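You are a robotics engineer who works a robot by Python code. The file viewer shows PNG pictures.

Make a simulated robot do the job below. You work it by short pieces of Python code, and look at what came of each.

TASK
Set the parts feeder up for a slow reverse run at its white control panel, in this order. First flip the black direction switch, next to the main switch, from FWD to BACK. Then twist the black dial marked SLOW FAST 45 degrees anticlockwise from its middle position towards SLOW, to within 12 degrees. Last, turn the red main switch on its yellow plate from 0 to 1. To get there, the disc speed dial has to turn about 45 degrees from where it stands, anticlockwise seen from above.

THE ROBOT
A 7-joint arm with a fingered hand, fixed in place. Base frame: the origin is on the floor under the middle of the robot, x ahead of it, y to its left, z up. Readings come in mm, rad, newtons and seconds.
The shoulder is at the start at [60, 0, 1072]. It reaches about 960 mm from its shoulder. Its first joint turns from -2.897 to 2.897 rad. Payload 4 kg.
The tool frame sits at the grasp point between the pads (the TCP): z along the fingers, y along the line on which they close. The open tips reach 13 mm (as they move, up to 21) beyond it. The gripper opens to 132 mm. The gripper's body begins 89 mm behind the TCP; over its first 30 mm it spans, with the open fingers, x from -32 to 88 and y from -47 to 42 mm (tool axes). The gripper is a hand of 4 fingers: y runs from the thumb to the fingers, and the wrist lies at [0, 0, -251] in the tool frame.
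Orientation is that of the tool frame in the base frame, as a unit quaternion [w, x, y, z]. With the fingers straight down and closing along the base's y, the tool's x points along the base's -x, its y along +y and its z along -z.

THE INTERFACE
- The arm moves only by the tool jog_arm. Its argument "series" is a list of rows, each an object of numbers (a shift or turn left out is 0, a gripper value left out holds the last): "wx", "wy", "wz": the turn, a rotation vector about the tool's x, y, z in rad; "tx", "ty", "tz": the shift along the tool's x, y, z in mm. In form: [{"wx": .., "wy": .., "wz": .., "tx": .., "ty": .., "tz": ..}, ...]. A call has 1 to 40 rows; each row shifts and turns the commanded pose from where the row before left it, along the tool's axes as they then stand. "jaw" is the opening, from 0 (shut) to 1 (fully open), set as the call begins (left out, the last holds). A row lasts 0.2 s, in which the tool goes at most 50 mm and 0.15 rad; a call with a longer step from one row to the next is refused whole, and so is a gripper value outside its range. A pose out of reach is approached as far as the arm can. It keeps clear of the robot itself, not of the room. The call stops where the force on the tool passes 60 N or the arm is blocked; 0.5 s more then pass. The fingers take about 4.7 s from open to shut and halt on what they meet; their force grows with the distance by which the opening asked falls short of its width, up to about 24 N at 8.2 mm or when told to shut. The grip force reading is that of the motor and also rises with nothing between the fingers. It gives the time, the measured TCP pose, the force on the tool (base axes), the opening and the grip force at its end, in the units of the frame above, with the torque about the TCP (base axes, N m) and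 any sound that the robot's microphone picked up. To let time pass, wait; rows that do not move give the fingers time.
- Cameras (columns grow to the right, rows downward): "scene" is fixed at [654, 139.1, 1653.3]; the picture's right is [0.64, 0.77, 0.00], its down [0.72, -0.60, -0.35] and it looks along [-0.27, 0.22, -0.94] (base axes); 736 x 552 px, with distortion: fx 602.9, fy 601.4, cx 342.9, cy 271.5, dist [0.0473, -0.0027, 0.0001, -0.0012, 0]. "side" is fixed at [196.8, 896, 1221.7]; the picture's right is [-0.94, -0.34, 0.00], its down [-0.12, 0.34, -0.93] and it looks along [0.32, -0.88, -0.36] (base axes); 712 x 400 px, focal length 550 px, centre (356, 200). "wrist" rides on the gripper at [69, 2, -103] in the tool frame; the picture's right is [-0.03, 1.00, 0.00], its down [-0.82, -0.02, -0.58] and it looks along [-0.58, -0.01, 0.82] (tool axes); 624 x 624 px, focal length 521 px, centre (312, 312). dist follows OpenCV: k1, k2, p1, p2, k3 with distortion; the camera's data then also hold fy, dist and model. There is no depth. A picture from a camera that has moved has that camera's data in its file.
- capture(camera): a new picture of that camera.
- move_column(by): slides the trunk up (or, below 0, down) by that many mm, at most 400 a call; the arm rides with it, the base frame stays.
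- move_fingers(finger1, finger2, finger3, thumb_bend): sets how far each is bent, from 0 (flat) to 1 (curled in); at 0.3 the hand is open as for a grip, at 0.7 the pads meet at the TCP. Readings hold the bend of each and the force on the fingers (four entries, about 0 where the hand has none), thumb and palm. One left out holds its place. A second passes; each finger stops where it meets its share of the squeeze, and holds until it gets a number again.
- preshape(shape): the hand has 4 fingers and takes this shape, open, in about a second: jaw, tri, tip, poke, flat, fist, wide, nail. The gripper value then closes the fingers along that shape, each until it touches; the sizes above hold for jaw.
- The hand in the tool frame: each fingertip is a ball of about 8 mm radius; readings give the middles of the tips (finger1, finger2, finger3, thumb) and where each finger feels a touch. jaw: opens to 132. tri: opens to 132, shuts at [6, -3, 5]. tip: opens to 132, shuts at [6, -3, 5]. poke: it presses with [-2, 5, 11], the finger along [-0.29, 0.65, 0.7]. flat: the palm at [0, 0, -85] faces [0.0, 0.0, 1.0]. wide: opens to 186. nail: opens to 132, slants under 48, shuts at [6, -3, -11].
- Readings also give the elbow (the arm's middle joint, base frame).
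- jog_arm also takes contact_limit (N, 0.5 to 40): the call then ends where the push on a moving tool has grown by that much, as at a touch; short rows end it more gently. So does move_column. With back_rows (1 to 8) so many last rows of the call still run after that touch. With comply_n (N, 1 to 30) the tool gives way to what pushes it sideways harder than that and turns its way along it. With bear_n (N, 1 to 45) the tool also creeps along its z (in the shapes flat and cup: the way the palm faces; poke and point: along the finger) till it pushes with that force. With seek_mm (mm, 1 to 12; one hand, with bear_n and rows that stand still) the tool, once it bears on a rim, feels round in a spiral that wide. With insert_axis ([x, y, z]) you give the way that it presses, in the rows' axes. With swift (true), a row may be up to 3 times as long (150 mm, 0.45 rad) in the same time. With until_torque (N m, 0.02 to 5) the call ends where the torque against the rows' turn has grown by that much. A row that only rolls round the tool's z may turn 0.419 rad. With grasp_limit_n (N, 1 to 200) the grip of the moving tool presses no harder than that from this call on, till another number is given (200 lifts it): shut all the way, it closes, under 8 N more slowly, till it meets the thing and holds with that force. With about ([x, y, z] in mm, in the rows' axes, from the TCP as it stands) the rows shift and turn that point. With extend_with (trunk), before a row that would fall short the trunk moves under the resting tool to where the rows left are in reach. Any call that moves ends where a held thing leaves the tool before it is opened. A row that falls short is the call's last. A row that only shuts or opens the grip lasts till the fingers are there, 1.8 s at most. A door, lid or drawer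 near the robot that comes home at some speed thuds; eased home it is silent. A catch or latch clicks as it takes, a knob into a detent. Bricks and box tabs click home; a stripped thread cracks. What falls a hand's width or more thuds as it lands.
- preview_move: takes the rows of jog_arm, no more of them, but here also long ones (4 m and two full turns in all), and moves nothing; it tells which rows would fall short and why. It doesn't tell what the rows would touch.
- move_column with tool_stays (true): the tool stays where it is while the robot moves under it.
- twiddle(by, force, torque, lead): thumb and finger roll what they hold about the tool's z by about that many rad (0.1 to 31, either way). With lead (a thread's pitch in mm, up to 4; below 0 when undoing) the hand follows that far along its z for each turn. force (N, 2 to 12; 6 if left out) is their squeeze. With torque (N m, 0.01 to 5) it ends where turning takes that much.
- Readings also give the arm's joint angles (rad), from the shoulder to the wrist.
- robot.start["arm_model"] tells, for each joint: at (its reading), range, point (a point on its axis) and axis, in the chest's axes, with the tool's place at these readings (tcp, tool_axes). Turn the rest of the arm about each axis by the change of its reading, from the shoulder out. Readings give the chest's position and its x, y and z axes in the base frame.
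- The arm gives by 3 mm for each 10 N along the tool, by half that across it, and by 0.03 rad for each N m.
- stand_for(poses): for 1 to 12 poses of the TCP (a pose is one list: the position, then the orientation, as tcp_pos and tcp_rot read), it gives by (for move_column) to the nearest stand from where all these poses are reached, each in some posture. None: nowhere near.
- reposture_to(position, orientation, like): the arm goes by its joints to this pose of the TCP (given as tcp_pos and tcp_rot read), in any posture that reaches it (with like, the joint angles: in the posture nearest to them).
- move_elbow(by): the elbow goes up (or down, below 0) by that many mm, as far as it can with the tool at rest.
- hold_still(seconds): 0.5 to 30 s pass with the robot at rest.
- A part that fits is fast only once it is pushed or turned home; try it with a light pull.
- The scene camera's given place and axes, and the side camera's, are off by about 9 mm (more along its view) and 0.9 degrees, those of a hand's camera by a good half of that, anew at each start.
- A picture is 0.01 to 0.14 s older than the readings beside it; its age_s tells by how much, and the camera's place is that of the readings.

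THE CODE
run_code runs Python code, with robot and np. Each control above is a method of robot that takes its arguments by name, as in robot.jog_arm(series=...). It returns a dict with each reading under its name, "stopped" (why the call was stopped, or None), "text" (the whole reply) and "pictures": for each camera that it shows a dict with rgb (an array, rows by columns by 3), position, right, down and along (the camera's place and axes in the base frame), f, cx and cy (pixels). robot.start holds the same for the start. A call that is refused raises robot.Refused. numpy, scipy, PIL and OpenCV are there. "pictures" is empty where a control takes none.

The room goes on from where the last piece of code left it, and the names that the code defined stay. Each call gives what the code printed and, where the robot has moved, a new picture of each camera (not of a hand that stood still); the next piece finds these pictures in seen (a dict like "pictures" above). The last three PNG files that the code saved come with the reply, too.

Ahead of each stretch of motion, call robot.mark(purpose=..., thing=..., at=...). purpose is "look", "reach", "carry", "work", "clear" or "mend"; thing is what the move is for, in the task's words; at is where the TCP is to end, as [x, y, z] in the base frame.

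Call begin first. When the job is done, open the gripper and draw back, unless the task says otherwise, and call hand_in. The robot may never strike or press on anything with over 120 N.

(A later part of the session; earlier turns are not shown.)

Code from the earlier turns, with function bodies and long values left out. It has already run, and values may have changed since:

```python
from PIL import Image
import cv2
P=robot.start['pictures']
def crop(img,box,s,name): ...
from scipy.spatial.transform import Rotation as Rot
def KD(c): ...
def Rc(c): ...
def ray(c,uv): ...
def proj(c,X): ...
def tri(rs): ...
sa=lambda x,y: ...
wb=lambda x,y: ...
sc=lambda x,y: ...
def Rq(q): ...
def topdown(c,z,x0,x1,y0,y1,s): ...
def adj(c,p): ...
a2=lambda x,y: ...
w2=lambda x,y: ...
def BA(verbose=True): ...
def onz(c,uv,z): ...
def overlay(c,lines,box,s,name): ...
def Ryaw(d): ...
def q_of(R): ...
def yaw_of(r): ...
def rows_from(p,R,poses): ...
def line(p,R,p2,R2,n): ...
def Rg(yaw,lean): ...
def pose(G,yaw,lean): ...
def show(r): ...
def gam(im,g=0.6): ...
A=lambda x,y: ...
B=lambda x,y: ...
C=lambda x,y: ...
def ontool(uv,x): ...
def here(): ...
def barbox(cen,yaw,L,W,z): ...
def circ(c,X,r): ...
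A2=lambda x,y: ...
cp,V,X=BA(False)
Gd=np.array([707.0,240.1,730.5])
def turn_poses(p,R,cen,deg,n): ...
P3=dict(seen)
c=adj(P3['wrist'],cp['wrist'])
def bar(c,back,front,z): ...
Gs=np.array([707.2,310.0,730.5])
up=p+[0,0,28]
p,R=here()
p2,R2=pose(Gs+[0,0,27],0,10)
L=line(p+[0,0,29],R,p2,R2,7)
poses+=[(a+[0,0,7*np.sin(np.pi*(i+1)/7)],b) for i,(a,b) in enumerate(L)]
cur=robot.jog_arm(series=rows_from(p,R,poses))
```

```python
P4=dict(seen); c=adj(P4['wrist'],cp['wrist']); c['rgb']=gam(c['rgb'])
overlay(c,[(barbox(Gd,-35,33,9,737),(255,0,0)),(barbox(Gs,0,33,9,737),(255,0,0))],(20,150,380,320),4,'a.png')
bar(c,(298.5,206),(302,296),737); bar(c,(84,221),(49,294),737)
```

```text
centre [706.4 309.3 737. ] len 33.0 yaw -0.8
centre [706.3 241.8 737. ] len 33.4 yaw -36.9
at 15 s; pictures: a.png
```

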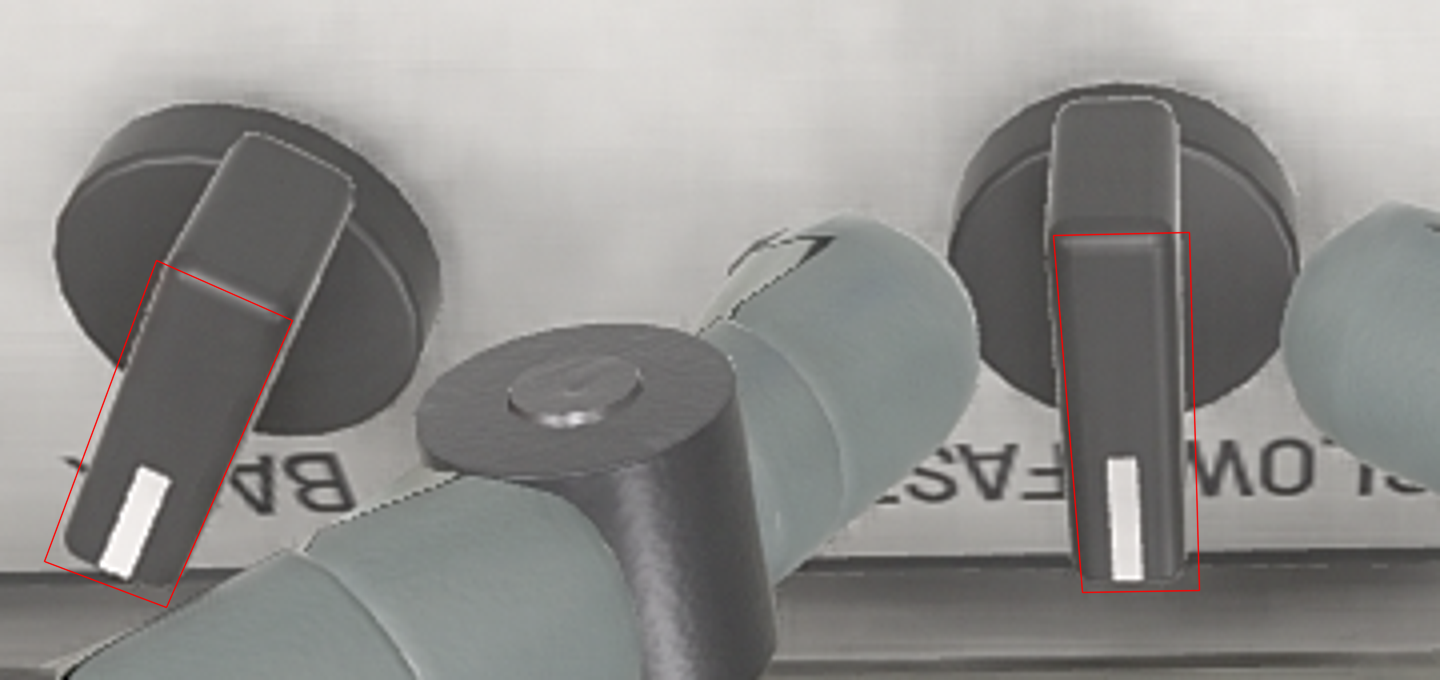

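```python
Gs=np.array([707.2,309.3,729.8])
def descend(G,yaw,lean,n,**k):
    p,R=here(); p2,R2=pose(G,yaw,lean); poses=[]
    for i in range(1,n+1):
        s=i/n; sx=min(1,s*2.5)
        poses.append((p+(p2-p)*np.array([sx,sx,s]),R@Rot.from_rotvec(Rot.from_matrix(R.T@R2).as_rotvec()*sx).as_matrix()))
    return robot.jog_arm(series=rows_from(p,R,poses),contact_limit=8,**k)
cur=descend(Gs,-0.5,10,5); show(cur)
c=adj(robot.capture(camera='wrist')['pictures']['wrist'],cp['wrist']); c['rgb']=gam(c['rgb'])
tp=np.array(cur['tcp_pos'])+np.array(cur['fingertips'])@Rq(cur['tcp_rot']).T
overlay(c,[(barbox(Gs,-0.5,33,9,737),(255,0,0))]+[(circ(c,t,8),(0,255,0)) for t in tp],(190,180,430,420),5,'a.png')
```

```text
stopped None
clock 16.3
tcp_pos [706.1, 309.2, 735.7]
contact_force [-0.6, 0.5, 0.4]
torque [0.02, 0.01, -0.04]
grip_width 18.9
grip_force 0.1
finger forces [0.1, 0.1, 0.0, 0.1, 0.0, 0.0]
fingertips [[17.9, 17.0, 4.4], [-18.3, 16.3, 5.0], [-18.4, -17.1, 5.2], [18.7, -17.6, 5.0]]
elbow [382.4, 177.8, 1109.1]
joint angles [-0.524, 1.374, -0.148, 0.698, 0.072, 0.92, -1.103]
yaw -0.1 G [707.  309.2 730.8] z [ 0.175 -0.004 -0.985]
at 16 s; pictures: scene, wrist, side, a.png
```

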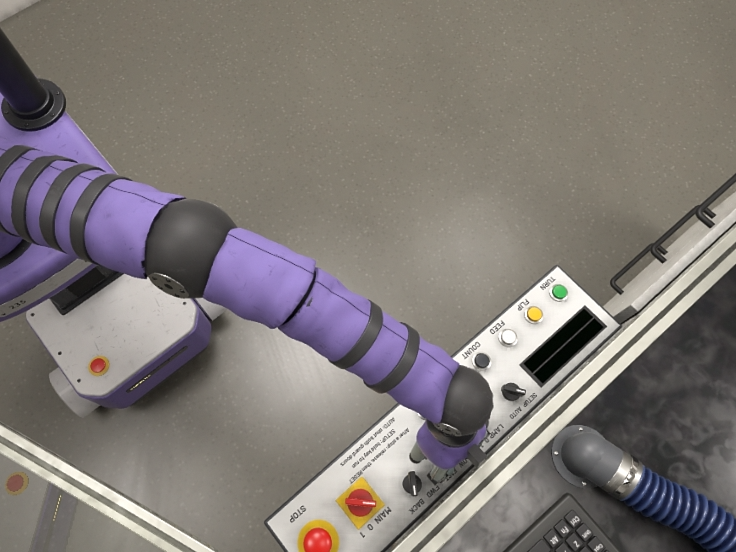

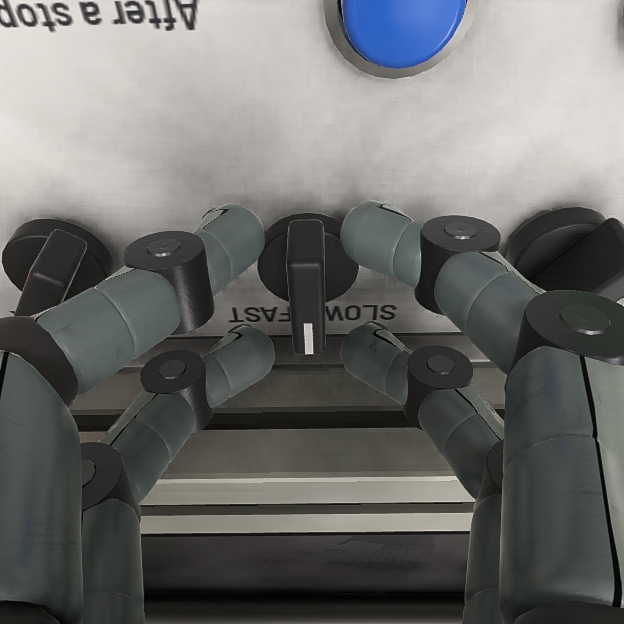

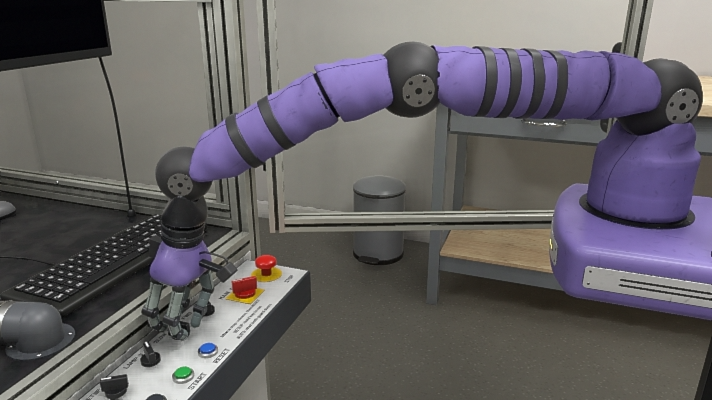

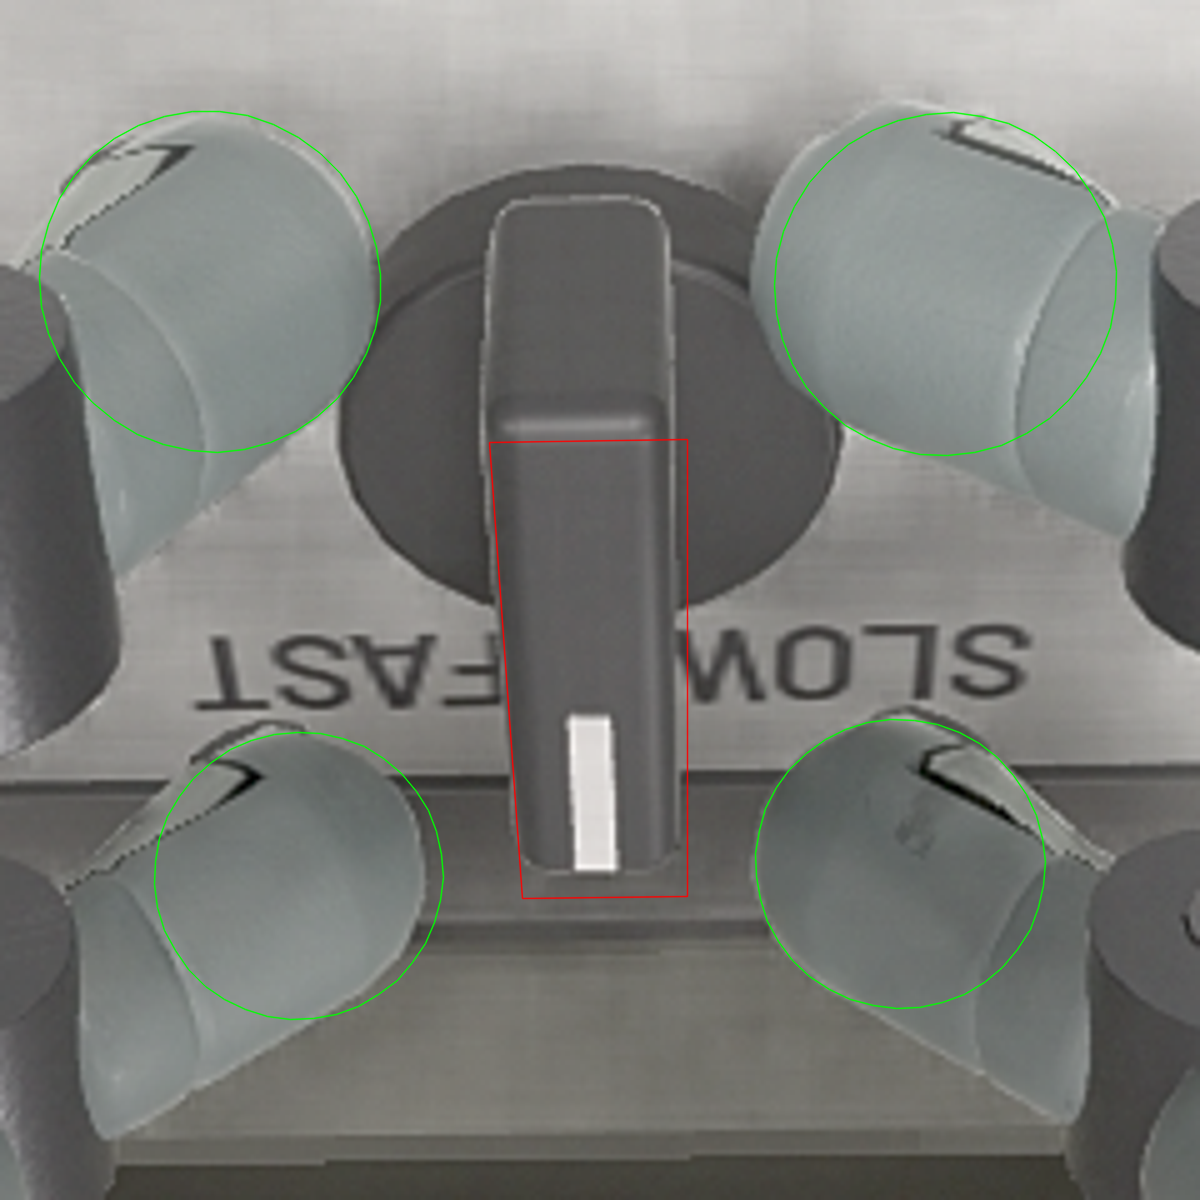

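```python
cur=robot.jog_arm(series=[{'tx':0}],jaw=0); show(cur)
assert cur['grip_force']>15 and min(cur['finger forces'][:3])>8
p,R=here()
poses=turn_poses(p,R,p+5*R[:,2],45.5,8)
robot.mark(purpose='work',thing='black dial marked SLOW FAST',at=poses[-1][0].tolist())
cur=robot.jog_arm(series=rows_from(p,R,poses),until_torque=0.9)
print(cur['text']); show(cur)
```

```text
stopped None
clock 17.8
tcp_pos [706.9, 308.6, 736.1]
contact_force [2.9, 0.4, -0.2]
torque [0.04, 0.13, 0.04]
grip_width 3.3
grip_force 24.3
finger forces [19.4, 16.0, 16.0, 0.1, 18.0, 0.0]
fingertips [[17.9, 9.8, 4.7], [-18.1, 9.5, 5.2], [-17.4, -8.0, 5.2], [19.8, -8.0, 5.5]]
elbow [383.5, 178.2, 1109.5]
joint angles [-0.522, 1.377, -0.147, 0.693, 0.073, 0.923, -1.105]
yaw -0.1 G [707.8 308.6 731.2] z [ 0.173 -0.002 -0.985]
clock: 19.8
tcp_pos: [707.6, 310.0, 735.7]
tcp_rot: [0.079, -0.383, 0.92, 0.034]
contact_force: [4.9, 3.2, -0.8]
torque: [-0.06, 0.13, -0.05]
grip_width: 3.3
grip_force: 24.2
shape: jaw
bend: [0.69, 0.7, 0.7, 0.69]
finger forces: [25.6, 20.1, 22.1, 0.1, 22.1, 0.0]
fingertips: [[17.9, 9.8, 4.7], [-18.4, 8.0, 5.2], [-17.4, -8.0, 5.2], [19.7, -7.7, 4.1]]
touch: [[17.0, 6.8, 6.1], [-17.0, 4.0, 4.6], [-16.2, -5.2, 3.7], [19.6, -3.5, 3.9]]
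joint angles: [-0.391, 1.368, 0.101, 0.705, -0.04, 0.909, -1.934]
elbow: [399.9, 143.1, 1111.9]
joints allow a turn about the tool's z of: [5.236, -1.222]
trunk travel left (down, up): [-517.0, 73.0]
chest position: [1.0, 0.6, 1071.9]
chest axes: [[1.0, 0.0, -0.0007], [0.0, 1.0, -0.0003], [0.0007, 0.0003, 1.0]]
stopped None
clock 19.8
tcp_pos [707.6, 310.0, 735.7]
contact_force [4.9, 3.2, -0.8]
torque [-0.06, 0.13, -0.05]
grip_width 3.3
grip_force 24.2
finger forces [25.6, 20.1, 22.1, 0.1, 22.1, 0.0]
fingertips [[17.9, 9.8, 4.7], [-18.4, 8.0, 5.2], [-17.4, -8.0, 5.2], [19.7, -7.7, 4.1]]
elbow [399.9, 143.1, 1111.9]
joint angles [-0.391, 1.368, 0.101, 0.705, -0.04, 0.909, -1.934]
yaw 45.2 G [708.2 310.6 730.8] z [ 0.119  0.123 -0.985]
at 20 s; pictures: scene, wrist, side
```

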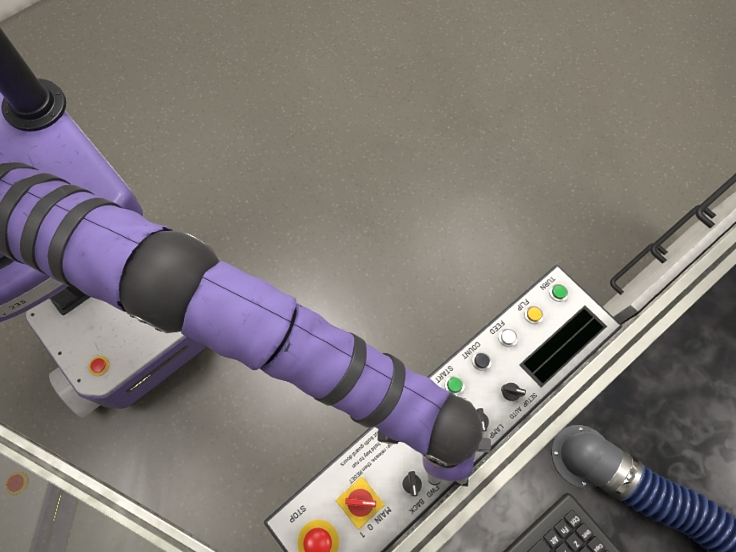

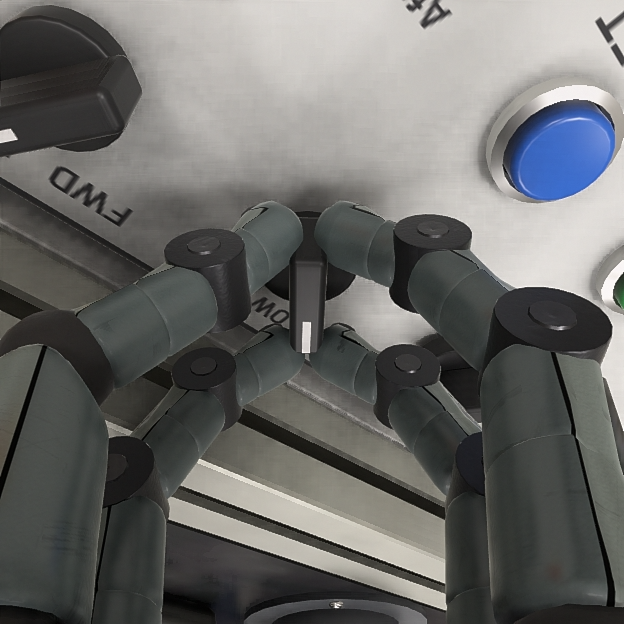

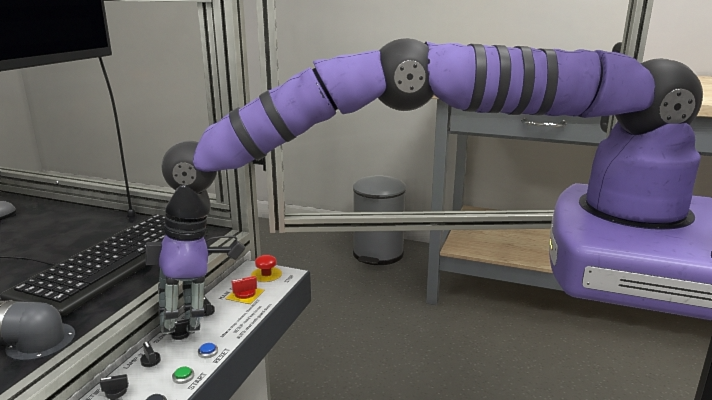

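```python
from scipy import ndimage as ndi
def markang(c,box,z,thr=170):
    im=c['rgb'][box[1]:box[3],box[0]:box[2]].min(2); lab,n=ndi.label(im>thr)
    k=np.argmax(np.bincount(lab.ravel())[1:])+1; ys,xs=np.nonzero(lab==k)
    W=np.array([onz(c,(x+box[0]+.5,y+box[1]+.5),z)[:2] for x,y in zip(xs,ys)])
    u=np.linalg.svd(W-W.mean(0))[2][0]; u*=np.sign(u[0]); return len(xs),W.mean(0),np.degrees(np.arctan2(u[1],u[0]))
P5=dict(seen); c=adj(P5['wrist'],cp['wrist'])
print('now',markang(c,(296,310,318,360),736)); bar(c,(308,258),(306.5,353),736)
print('before',markang(adj(P4['wrist'],cp['wrist']),(292,255,310,295),736))
crop(gam(c['rgb']),(230,190,390,390),5,'a.png')
```

```text
now (252, array([716.097, 315.938]), np.float64(41.415842450641975))
centre [708.3 308.9 736. ] len 33.7 yaw 42.6
before (207, array([717.184, 309.068]), np.float64(-0.22178523771531156))
at 20 s; pictures: a.png
```

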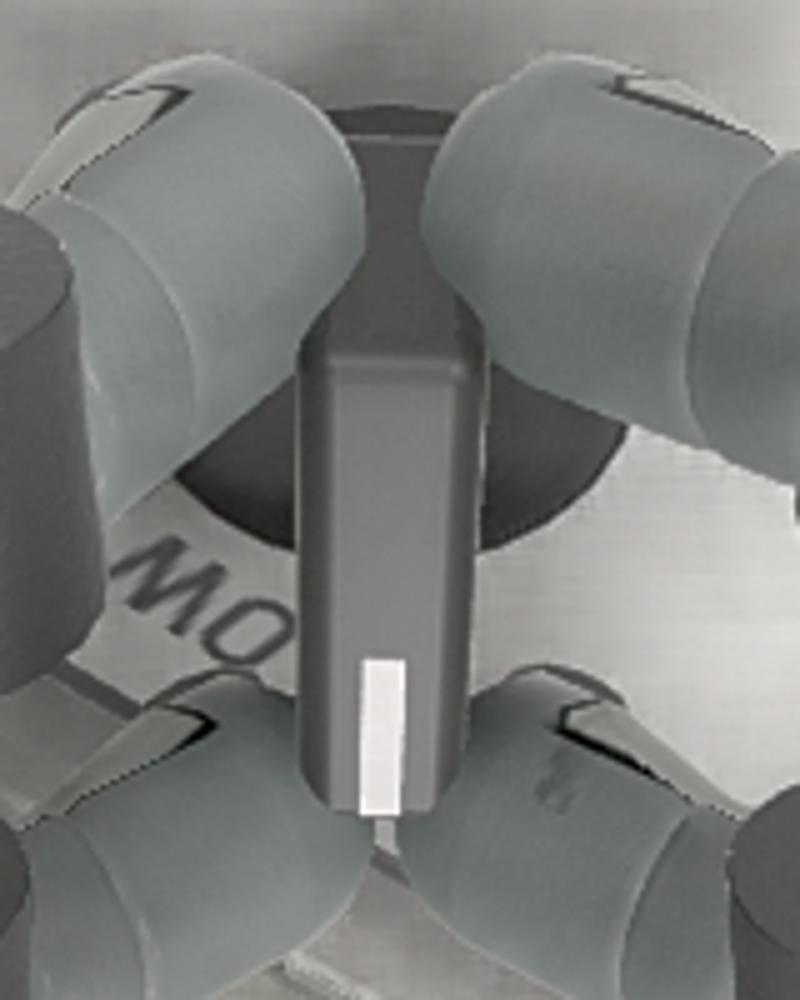

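```python
Gm=np.array([677.8,165.7,734.5])
p,R=here()
robot.mark(purpose='clear',thing='black dial marked SLOW FAST',at=(p+[0,0,30]).tolist())
cur=robot.jog_arm(series=[{'tx':0}],jaw=0.125); show(cur)
assert cur['grip_width']>13
p,R=here()
p2,R2=pose(Gm+[0,0,32],45,0)
top=p+[-2,-2,31]
poses=[(p+[0,0,8],R),(p+[-1,-1,20],R),(top,R)]
poses+=[(a+[0,0,8*np.sin(np.pi*(i+1)/9)],b) for i,(a,b) in enumerate(line(top,R,p2,R2,9))]
robot.mark(purpose='reach',thing='red main switch',at=pose(Gm,45,0)[0].tolist())
cur=robot.jog_arm(series=rows_from(p,R,poses)); show(cur)
```

```text
stopped None
clock 22.1
tcp_pos [705.2, 313.1, 735.9]
contact_force [-5.8, 2.6, -0.8]
torque [-0.08, -0.16, -0.02]
grip_width 16.4
grip_force 0.0
finger forces [0.0, 0.1, 8.5, 0.0, 0.0, 0.1]
fingertips [[17.8, 16.0, 5.9], [-18.2, 15.6, 4.3], [-17.8, -14.4, 4.2], [19.1, -16.3, 4.9]]
elbow [400.8, 147.3, 1105.6]
joint angles [-0.396, 1.372, 0.099, 0.698, -0.042, 0.916, -1.93]
yaw 45.3 G [705.8 313.7 731. ] z [ 0.116  0.12  -0.986]
stopped None
clock 24.9
tcp_pos [680.4, 161.0, 770.0]
contact_force [0.1, -0.2, 0.5]
torque [0.01, 0.01, -0.01]
grip_width 16.3
grip_force 0.1
finger forces [0.0, 0.0, 0.1, 0.1, 0.1, 0.1]
fingertips [[17.8, 16.0, 5.9], [-18.2, 15.6, 4.3], [-18.1, -16.7, 4.4], [19.1, -16.3, 4.9]]
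elbow [404.5, 77.2, 1189.4]
joint angles [-0.209, 1.143, 0.089, 1.077, -0.096, 0.916, -2.053]
yaw 44.9 G [680.5 161.  765. ] z [ 0.01   0.006 -1.   ]
at 25 s; pictures: scene, wrist, side
```

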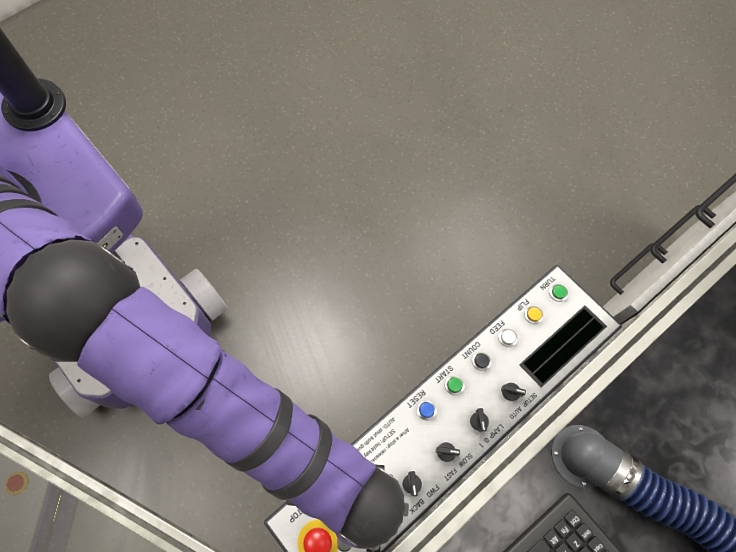

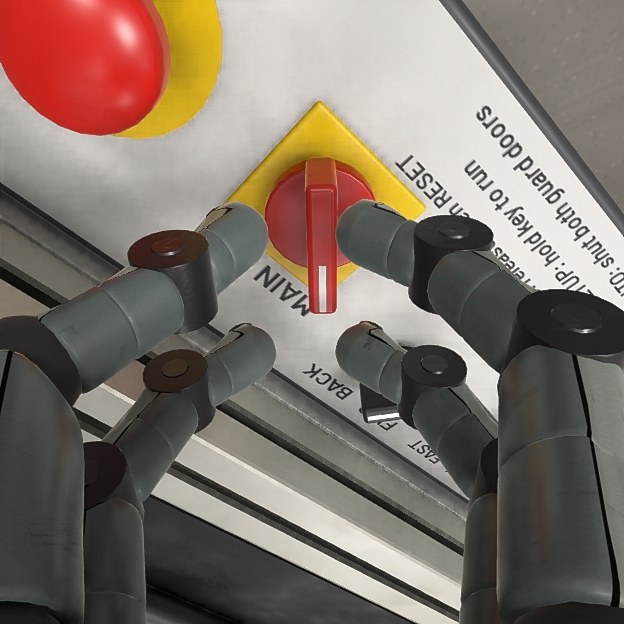

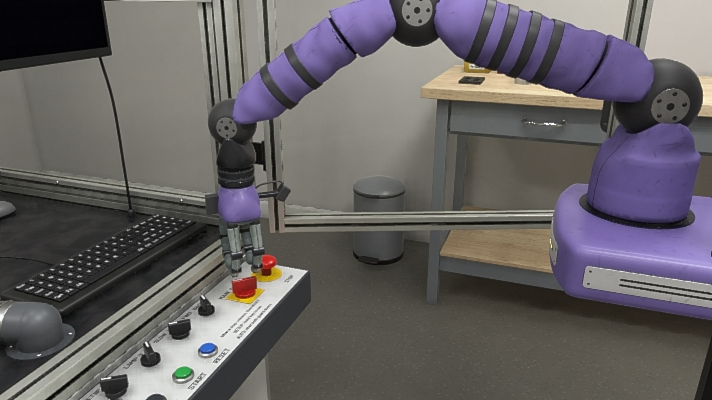

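```python
P6=dict(seen)
def avg(cam,n=6):
    cs=[robot.capture(camera=cam)['pictures'][cam] for _ in range(n)]
    c=adj(cs[0],cp[cam]); c['rgb']=np.mean([k['rgb'] for k in cs],0).astype(np.uint8); return c
cs=adj(P6['scene'],cp['scene'])
def td(cs,name,angs):
    im=gam(topdown(cs,737.5,650,740,130,480,4),0.7).copy()
    for (x,y,L),a in angs:
        b=np.array(barbox((x,y),a,L,9,0)); uv=np.c_[(480-b[:,1])*4,(740-b[:,0])*4]
        cv2.polylines(im,[np.round(uv).astype(np.int32)],False,(0,255,0),1,cv2.LINE_AA)
    Image.fromarray(im).save(name)
td(cs,'a.png',[((707,309.5,33),45),((707,240,33),-35)])
c=adj(P6['wrist'],cp['wrist'])
for z in (741,743): bar(c,(320.5,188),(323.5,314),z)
print(onz(c,(319,100),711),onz(c,(428,207),711))
overlay(c,[(barbox(Gm,45,44,9,743),(0,255,0))],(200,80,450,330),4,'b.png')
sd=adj(P6['side'],cp['side']); sd['rgb']=gam(sd['rgb'])
overlay(sd,[(barbox(Gs,45,33,9,737),(0,255,0)),(barbox(Gd,-35,33,9,737),(0,255,0))],(130,250,290,380),7,'c.png')
```

```text
centre [678.7 165.5 741. ] len 43.5 yaw 45.3
centre [677.9 164.6 743. ] len 42.8 yaw 45.3
[652.398 139.243 711.   ] [651.973 190.979 711.   ]
at 25 s; pictures: a.png, b.png, c.png
```

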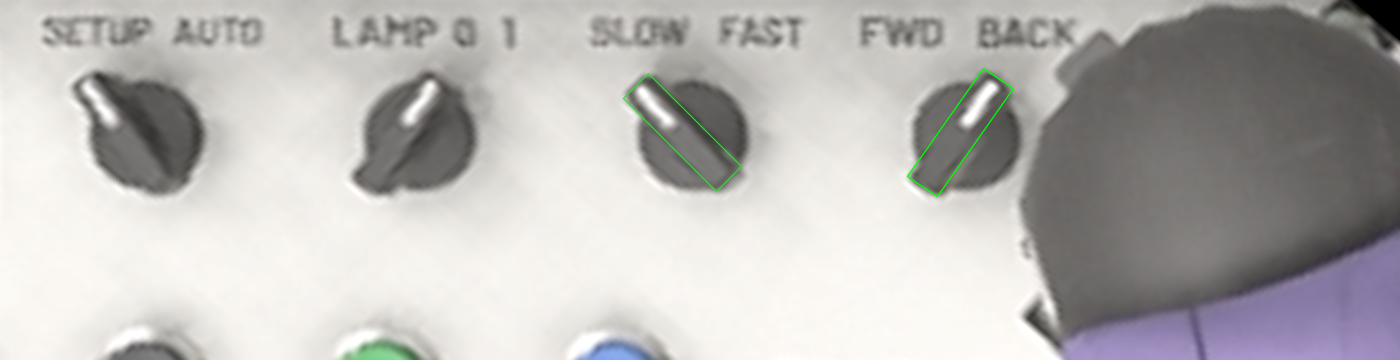

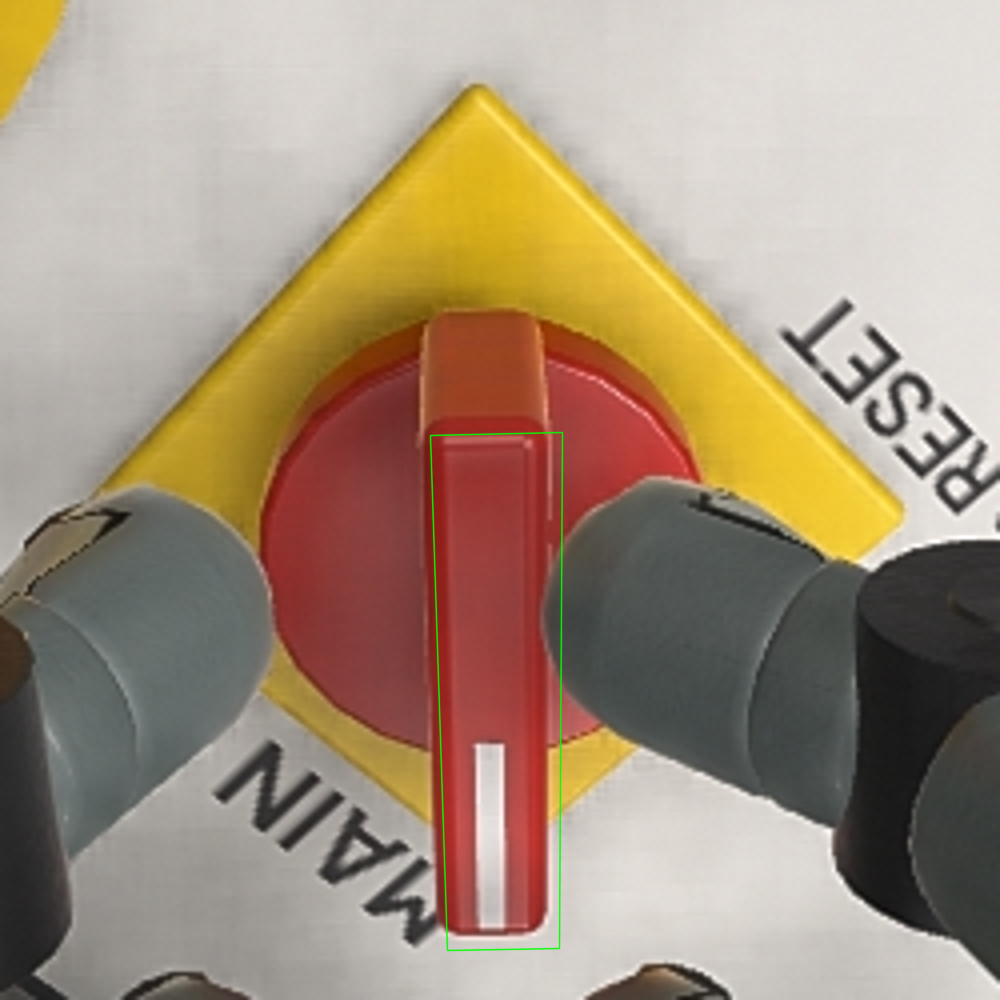

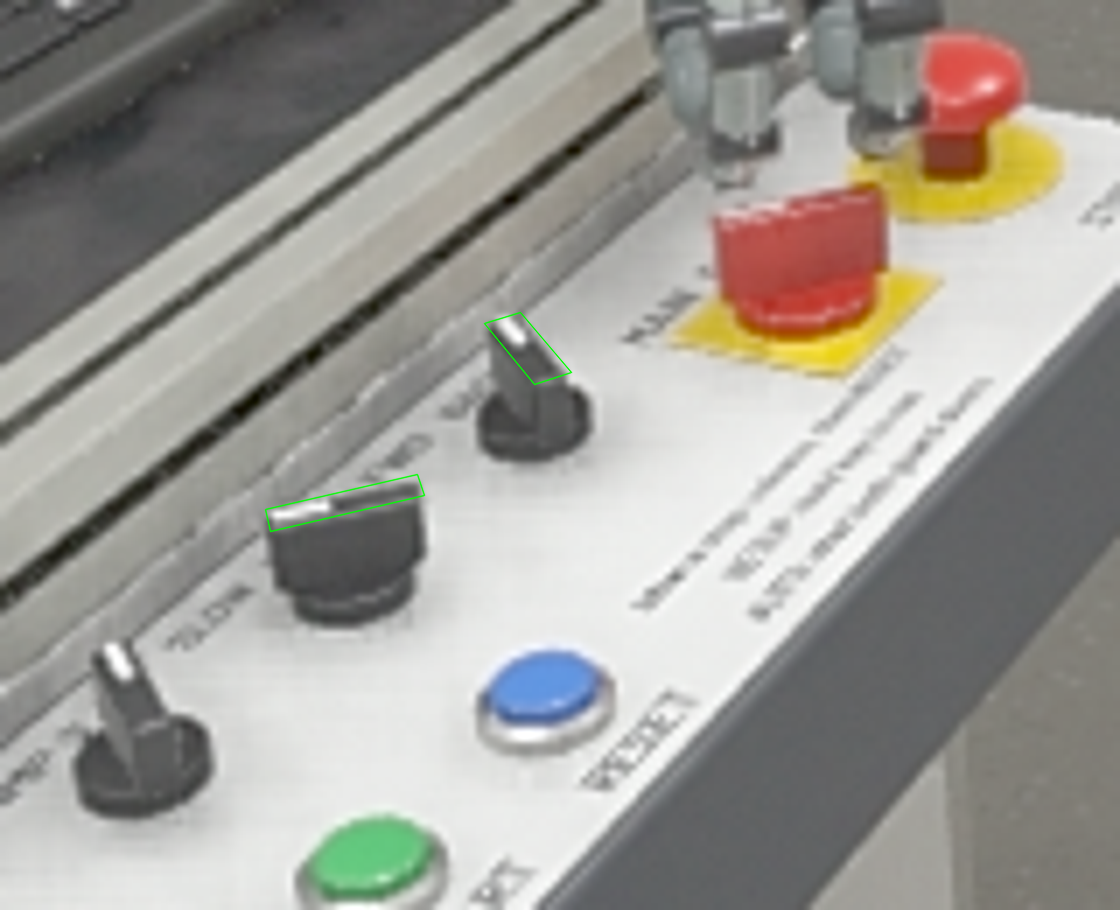

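```python
Gm=np.array([678.2,165.1,733.0])
cur=descend(Gm,45,0,6,jaw=0.155); show(cur)
assert cur['stopped'] is None and max(cur['finger forces'])<2
p,R=here(); assert np.linalg.norm((p+5*R[:,2]-Gm)[:2])<2
cur=robot.jog_arm(series=[{'tx':0}],jaw=0); print(cur['text']); show(cur)
```

```text
stopped None
clock 26.7
tcp_pos [676.1, 165.0, 737.9]
contact_force [0.5, -0.6, 0.0]
torque [0.01, 0.0, -0.02]
grip_width 19.9
grip_force 0.0
finger forces [0.0, 0.0, 0.0, 0.1, 0.1, 0.0]
fingertips [[17.7, 17.3, 6.0], [-17.6, 17.1, 4.4], [-17.9, -18.0, 4.8], [19.0, -17.8, 4.9]]
elbow [410.0, 82.7, 1171.4]
joint angles [-0.222, 1.204, 0.086, 1.052, -0.105, 0.887, -2.039]
yaw 44.9 G [676.1 165.  732.9] z [ 0.003 -0.001 -1.   ]
Traceback (most recent call last):
  File "code24", line 5, in <module>
    p,R=here(); assert np.linalg.norm((p+5*R[:,2]-Gm)[:2])<2
                       ^^^^^^^^^^^^^^^^^^^^^^^^^^^^^^^^^^^^^
AssertionError
at 27 s; pictures: scene, wrist, side
```

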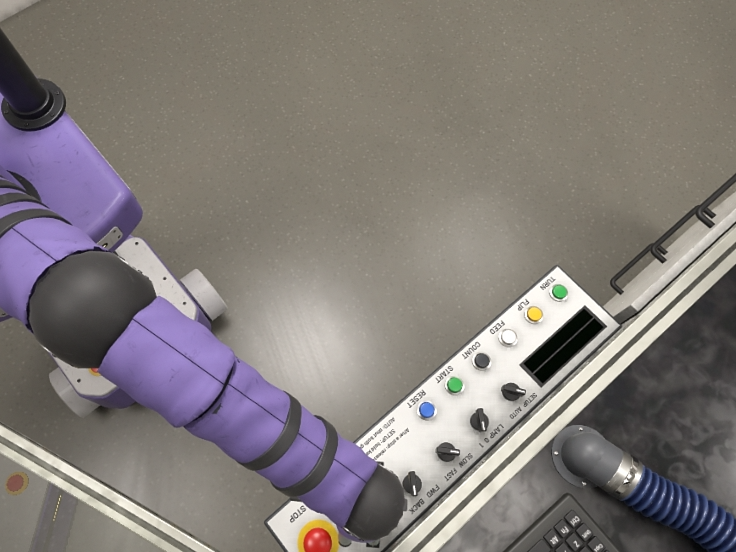

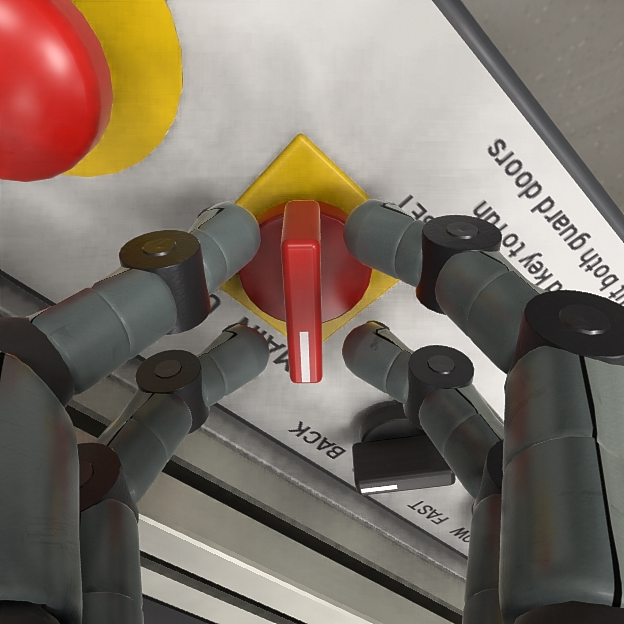

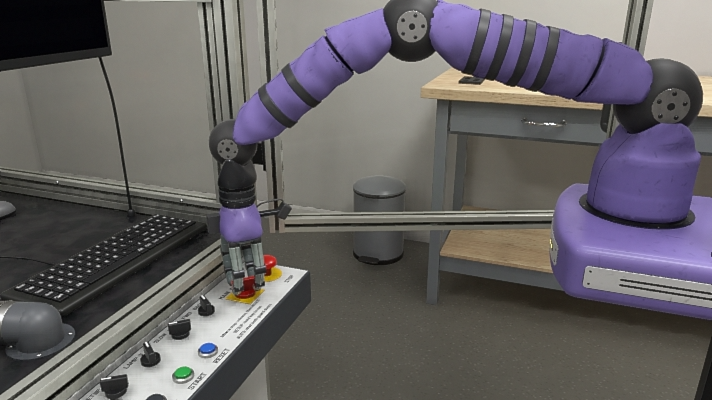

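```python
c=adj(seen['wrist'],cp['wrist'])
for z in (741,743): bar(c,(301.5,242),(306.5,383),z)
p,R=here()
cur=robot.jog_arm(series=rows_from(p,R,[(p+[1.3,-0.2,0],R)])+[{'tx':0}]*3,jaw=0); print(cur['text']); show(cur)
```

```text
centre [677.3 165.2 741. ] len 43.4 yaw 44.6
centre [676.2 164.1 743. ] len 42.6 yaw 44.6
clock: 28.4
tcp_pos: [677.7, 164.3, 739.1]
tcp_rot: [0.0, -0.382, 0.924, 0.0]
contact_force: [0.2, 0.2, -0.3]
mean force: [-0.53, 0.45, -0.16]
torque: [-0.01, 0.04, 0.0]
grip_width: 3.8
grip_force: 24.1
shape: jaw
bend: [0.69, 0.69, 0.7, 0.69]
finger forces: [22.7, 21.5, 21.0, 0.1, 22.3, 0.1]
fingertips: [[18.3, 9.8, 4.9], [-17.6, 9.5, 5.4], [-19.1, -7.9, 4.8], [18.9, -7.3, 3.1]]
touch: [[18.5, 5.3, 5.1], [-17.9, 4.9, 4.6], [-18.3, -4.3, 4.8], [19.6, -4.5, 3.8]]
joint angles: [-0.22, 1.208, 0.086, 1.044, -0.105, 0.892, -2.04]
elbow: [407.6, 80.4, 1166.8]
joints allow a turn about the tool's z of: [5.585, -1.222]
trunk travel left (down, up): [-517.0, 73.0]
chest position: [0.4, -0.4, 1070.6]
chest axes: [[1.0, 0.0001, -0.0004], [-0.0001, 1.0, -0.0001], [0.0004, 0.0001, 1.0]]
stopped None
clock 28.4
tcp_pos [677.7, 164.3, 739.1]
contact_force [0.2, 0.2, -0.3]
torque [-0.01, 0.04, 0.0]
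grip_width 3.8
grip_force 24.1
finger forces [22.7, 21.5, 21.0, 0.1, 22.3, 0.1]
fingertips [[18.3, 9.8, 4.9], [-17.6, 9.5, 5.4], [-19.1, -7.9, 4.8], [18.9, -7.3, 3.1]]
elbow [407.6, 80.4, 1166.8]
joint angles [-0.22, 1.208, 0.086, 1.044, -0.105, 0.892, -2.04]
yaw 44.9 G [677.7 164.3 734.1] z [ 0.  0. -1.]
at 28 s; pictures: scene, wrist, side
```

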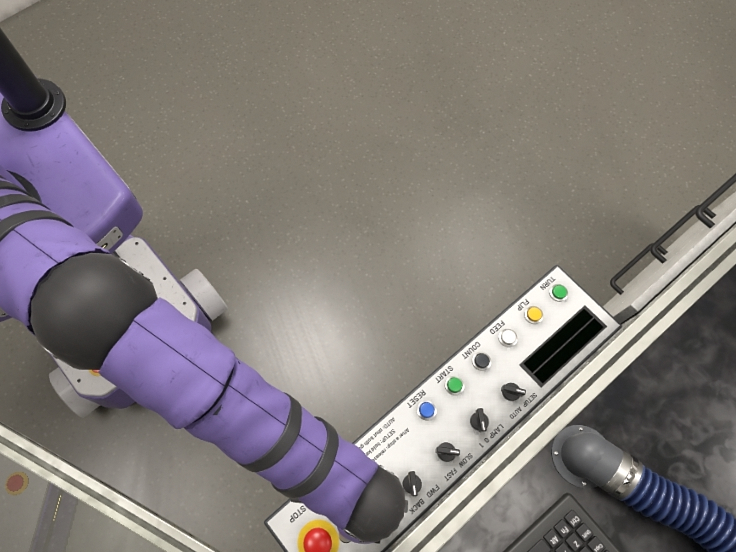

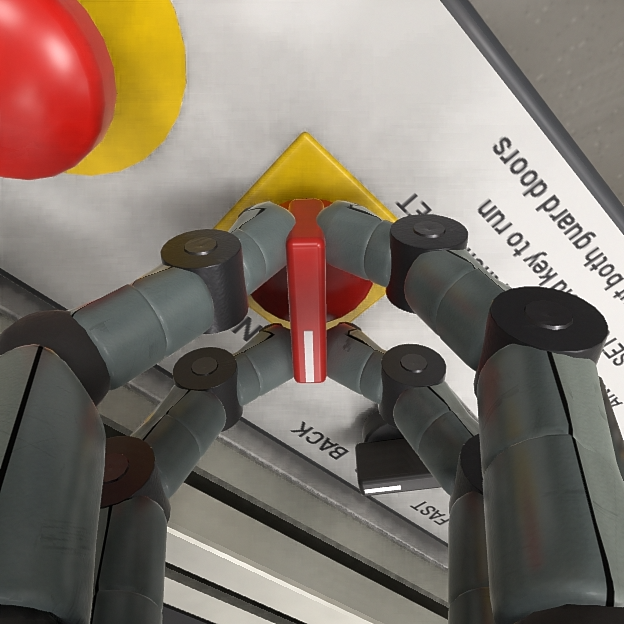

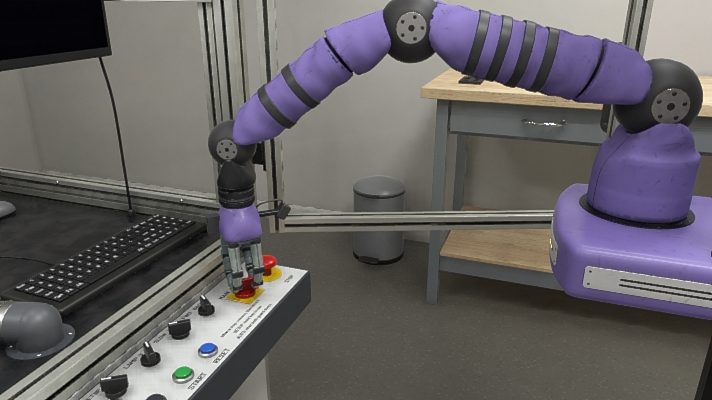

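```python
p,R=here()
poses=turn_poses(p,R,p+5*R[:,2],-90,12)
robot.mark(purpose='work',thing='red main switch',at=poses[-1][0].tolist())
cur=robot.jog_arm(series=rows_from(p,R,poses),until_torque=1.2)
print(cur['text']); show(cur)
```

```text
clock: 31.3
tcp_pos: [677.2, 164.3, 739.1]
tcp_rot: [-0.004, 0.384, 0.923, -0.005]
contact_force: [-3.4, -1.0, -0.8]
torque: [-0.01, -0.01, 0.19]
grip_width: 4.5
grip_force: 24.2
shape: jaw
bend: [0.7, 0.7, 0.69, 0.68]
finger forces: [21.1, 23.8, 22.3, 0.0, 25.6, 0.1]
fingertips: [[18.3, 9.2, 4.6], [-17.4, 8.6, 5.3], [-17.4, -9.6, 5.6], [18.9, -8.7, 4.3]]
touch: [[17.6, 4.0, 4.8], [-17.7, 4.5, 5.1], [-17.9, -4.8, 5.1], [19.5, -4.5, 4.4]]
joint angles: [-0.37, 1.227, -0.234, 1.028, 0.274, 0.925, -0.663]
elbow: [397.2, 123.9, 1160.7]
joints allow a turn about the tool's z of: [4.014, -2.793]
trunk travel left (down, up): [-517.0, 73.0]
chest position: [0.3, -0.5, 1070.7]
chest axes: [[1.0, 0.0001, -0.0003], [-0.0001, 1.0, -0.0001], [0.0003, 0.0001, 1.0]]
heard: click
stopped None
clock 31.3
tcp_pos [677.2, 164.3, 739.1]
contact_force [-3.4, -1.0, -0.8]
torque [-0.01, -0.01, 0.19]
grip_width 4.5
grip_force 24.2
finger forces [21.1, 23.8, 22.3, 0.0, 25.6, 0.1]
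fingertips [[18.3, 9.2, 4.6], [-17.4, 8.6, 5.3], [-17.4, -9.6, 5.6], [18.9, -8.7, 4.3]]
elbow [397.2, 123.9, 1160.7]
joint angles [-0.37, 1.227, -0.234, 1.028, 0.274, 0.925, -0.663]
yaw -45.2 G [677.1 164.3 734.1] z [-0.011 -0.006 -1.   ]
at 31 s; pictures: scene, wrist, side
```

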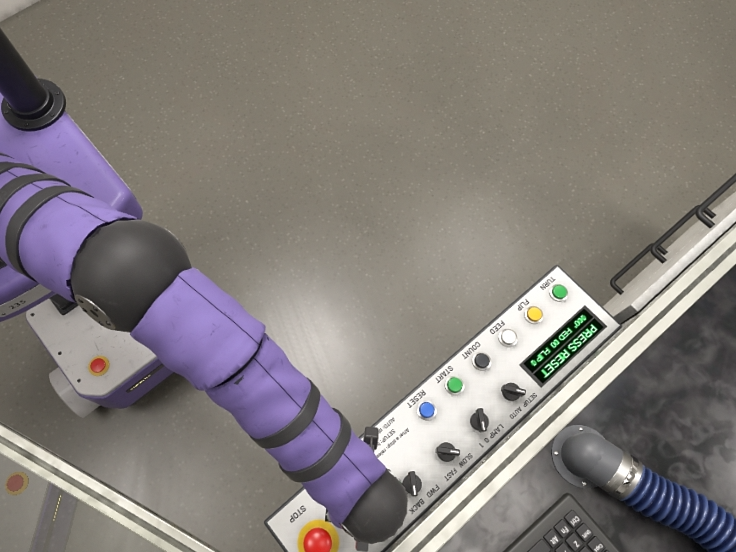

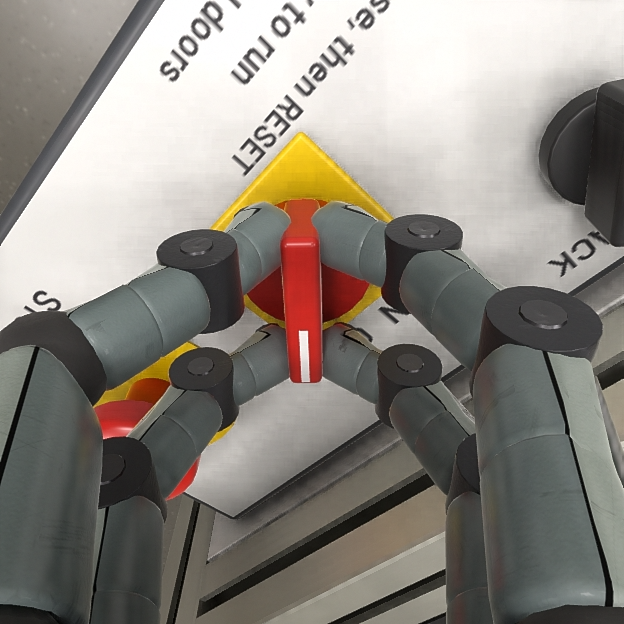

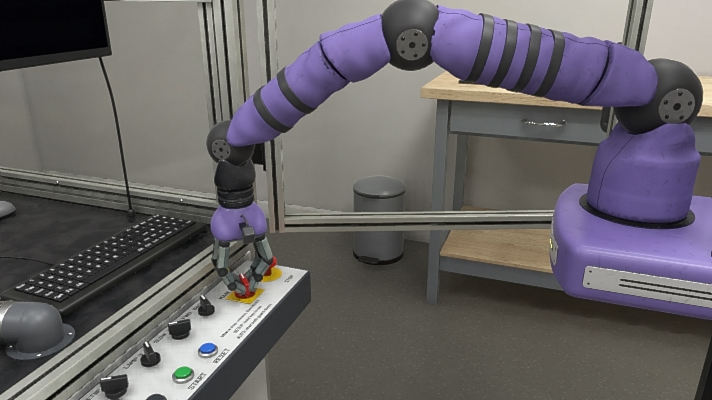

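```python
end=np.array([560.,230,900])
robot.mark(purpose='clear',thing='red main switch',at=end.tolist())
cur=robot.jog_arm(series=[{'tx':0}],jaw=0.13); show(cur)
assert cur['grip_width']>13 and max(cur['finger forces'])<3
p,R=here()
c1=p+[0,0,100]; c2=p+[-20,10,150]; n=12; poses=[]
for i in range(1,n+1):
    t=i/n; s=0.4*t+0.3*(1-np.cos(np.pi*t))
    poses.append(((1-s)**3*p+3*(1-s)**2*s*c1+3*(1-s)*s*s*c2+s**3*end,R))
cur=robot.jog_arm(series=rows_from(p,R,poses),jaw=1.0); show(cur)
```

```text
stopped None
clock 32.7
tcp_pos [677.8, 166.2, 739.0]
contact_force [-0.1, -0.4, 0.4]
torque [0.0, 0.0, -0.02]
grip_width 17.4
grip_force 0.0
finger forces [0.0, 0.1, 0.0, 0.0, 0.0, 0.1]
fingertips [[18.0, 15.8, 4.4], [-18.3, 16.4, 4.6], [-18.3, -16.9, 5.9], [19.4, -16.3, 4.7]]
elbow [399.9, 120.6, 1163.0]
joint angles [-0.37, 1.223, -0.232, 1.026, 0.274, 0.925, -0.665]
yaw -44.9 G [677.8 166.2 734. ] z [-0.005 -0.002 -1.   ]
stopped None
clock 35.5
tcp_pos [561.3, 229.1, 900.8]
contact_force [-0.2, -1.3, -0.1]
torque [-0.03, -0.02, -0.01]
grip_width 131.9
grip_force 0.0
finger forces [0.0, 0.0, 0.0, 0.0, 0.0, 0.0]
fingertips [[17.8, 75.2, 4.4], [-17.9, 73.6, 6.1], [-17.7, -73.5, 5.8], [18.4, -73.8, 5.8]]
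elbow [288.0, 152.2, 1323.1]
joint angles [-0.628, 0.73, -0.305, 1.529, 0.251, 0.927, -0.541]
yaw -45.0 G [561.3 229.1 895.8] z [-0.005 -0.002 -1.   ]
at 35 s; pictures: scene, wrist, side
```

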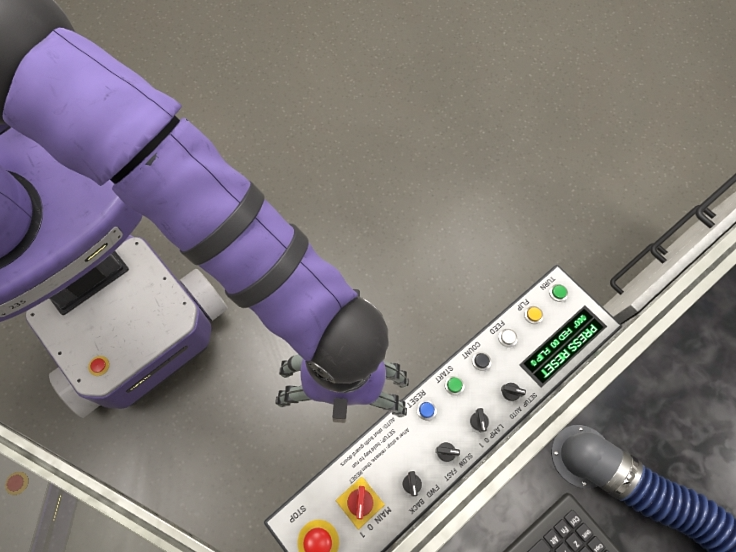

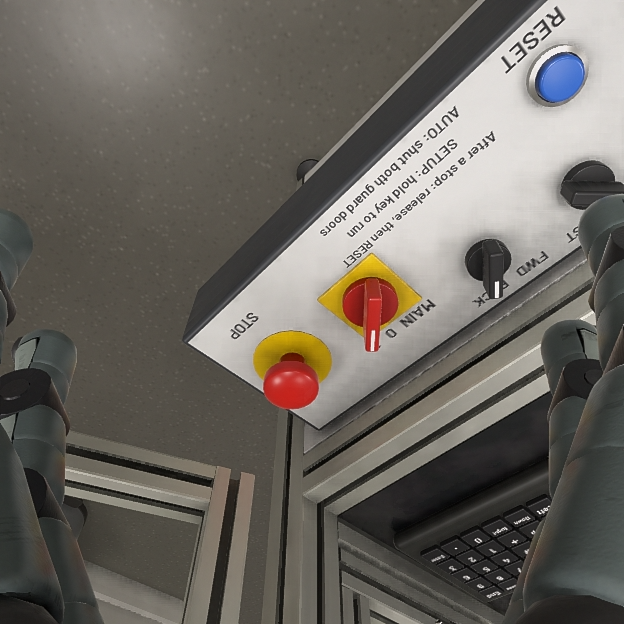

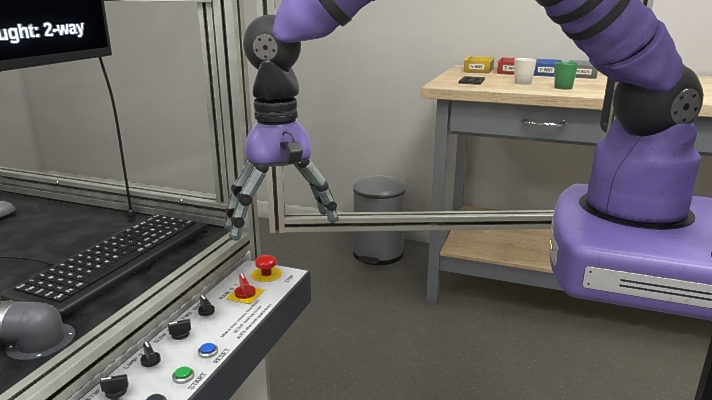

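```python
a=gam(topdown(adj(P['scene'],cp['scene']),738,615,745,60,490,3),0.7)
b=gam(topdown(adj(seen['scene'],cp['scene']),738,615,745,60,490,3),0.7).copy()
for (x,y,L),ang in [((707,309.5,33),45),((707,240,33),-35),((678,166,44),-45)]:
    q=np.array(barbox((x,y),ang,L,9,0)); cv2.polylines(b,[np.round(np.c_[(490-q[:,1])*3,(745-q[:,0])*3]).astype(np.int32)],False,(0,255,0),1,cv2.LINE_AA)
Image.fromarray(np.vstack([a,b])).save('a.png')
```

```text
at 35 s; pictures: a.png
```

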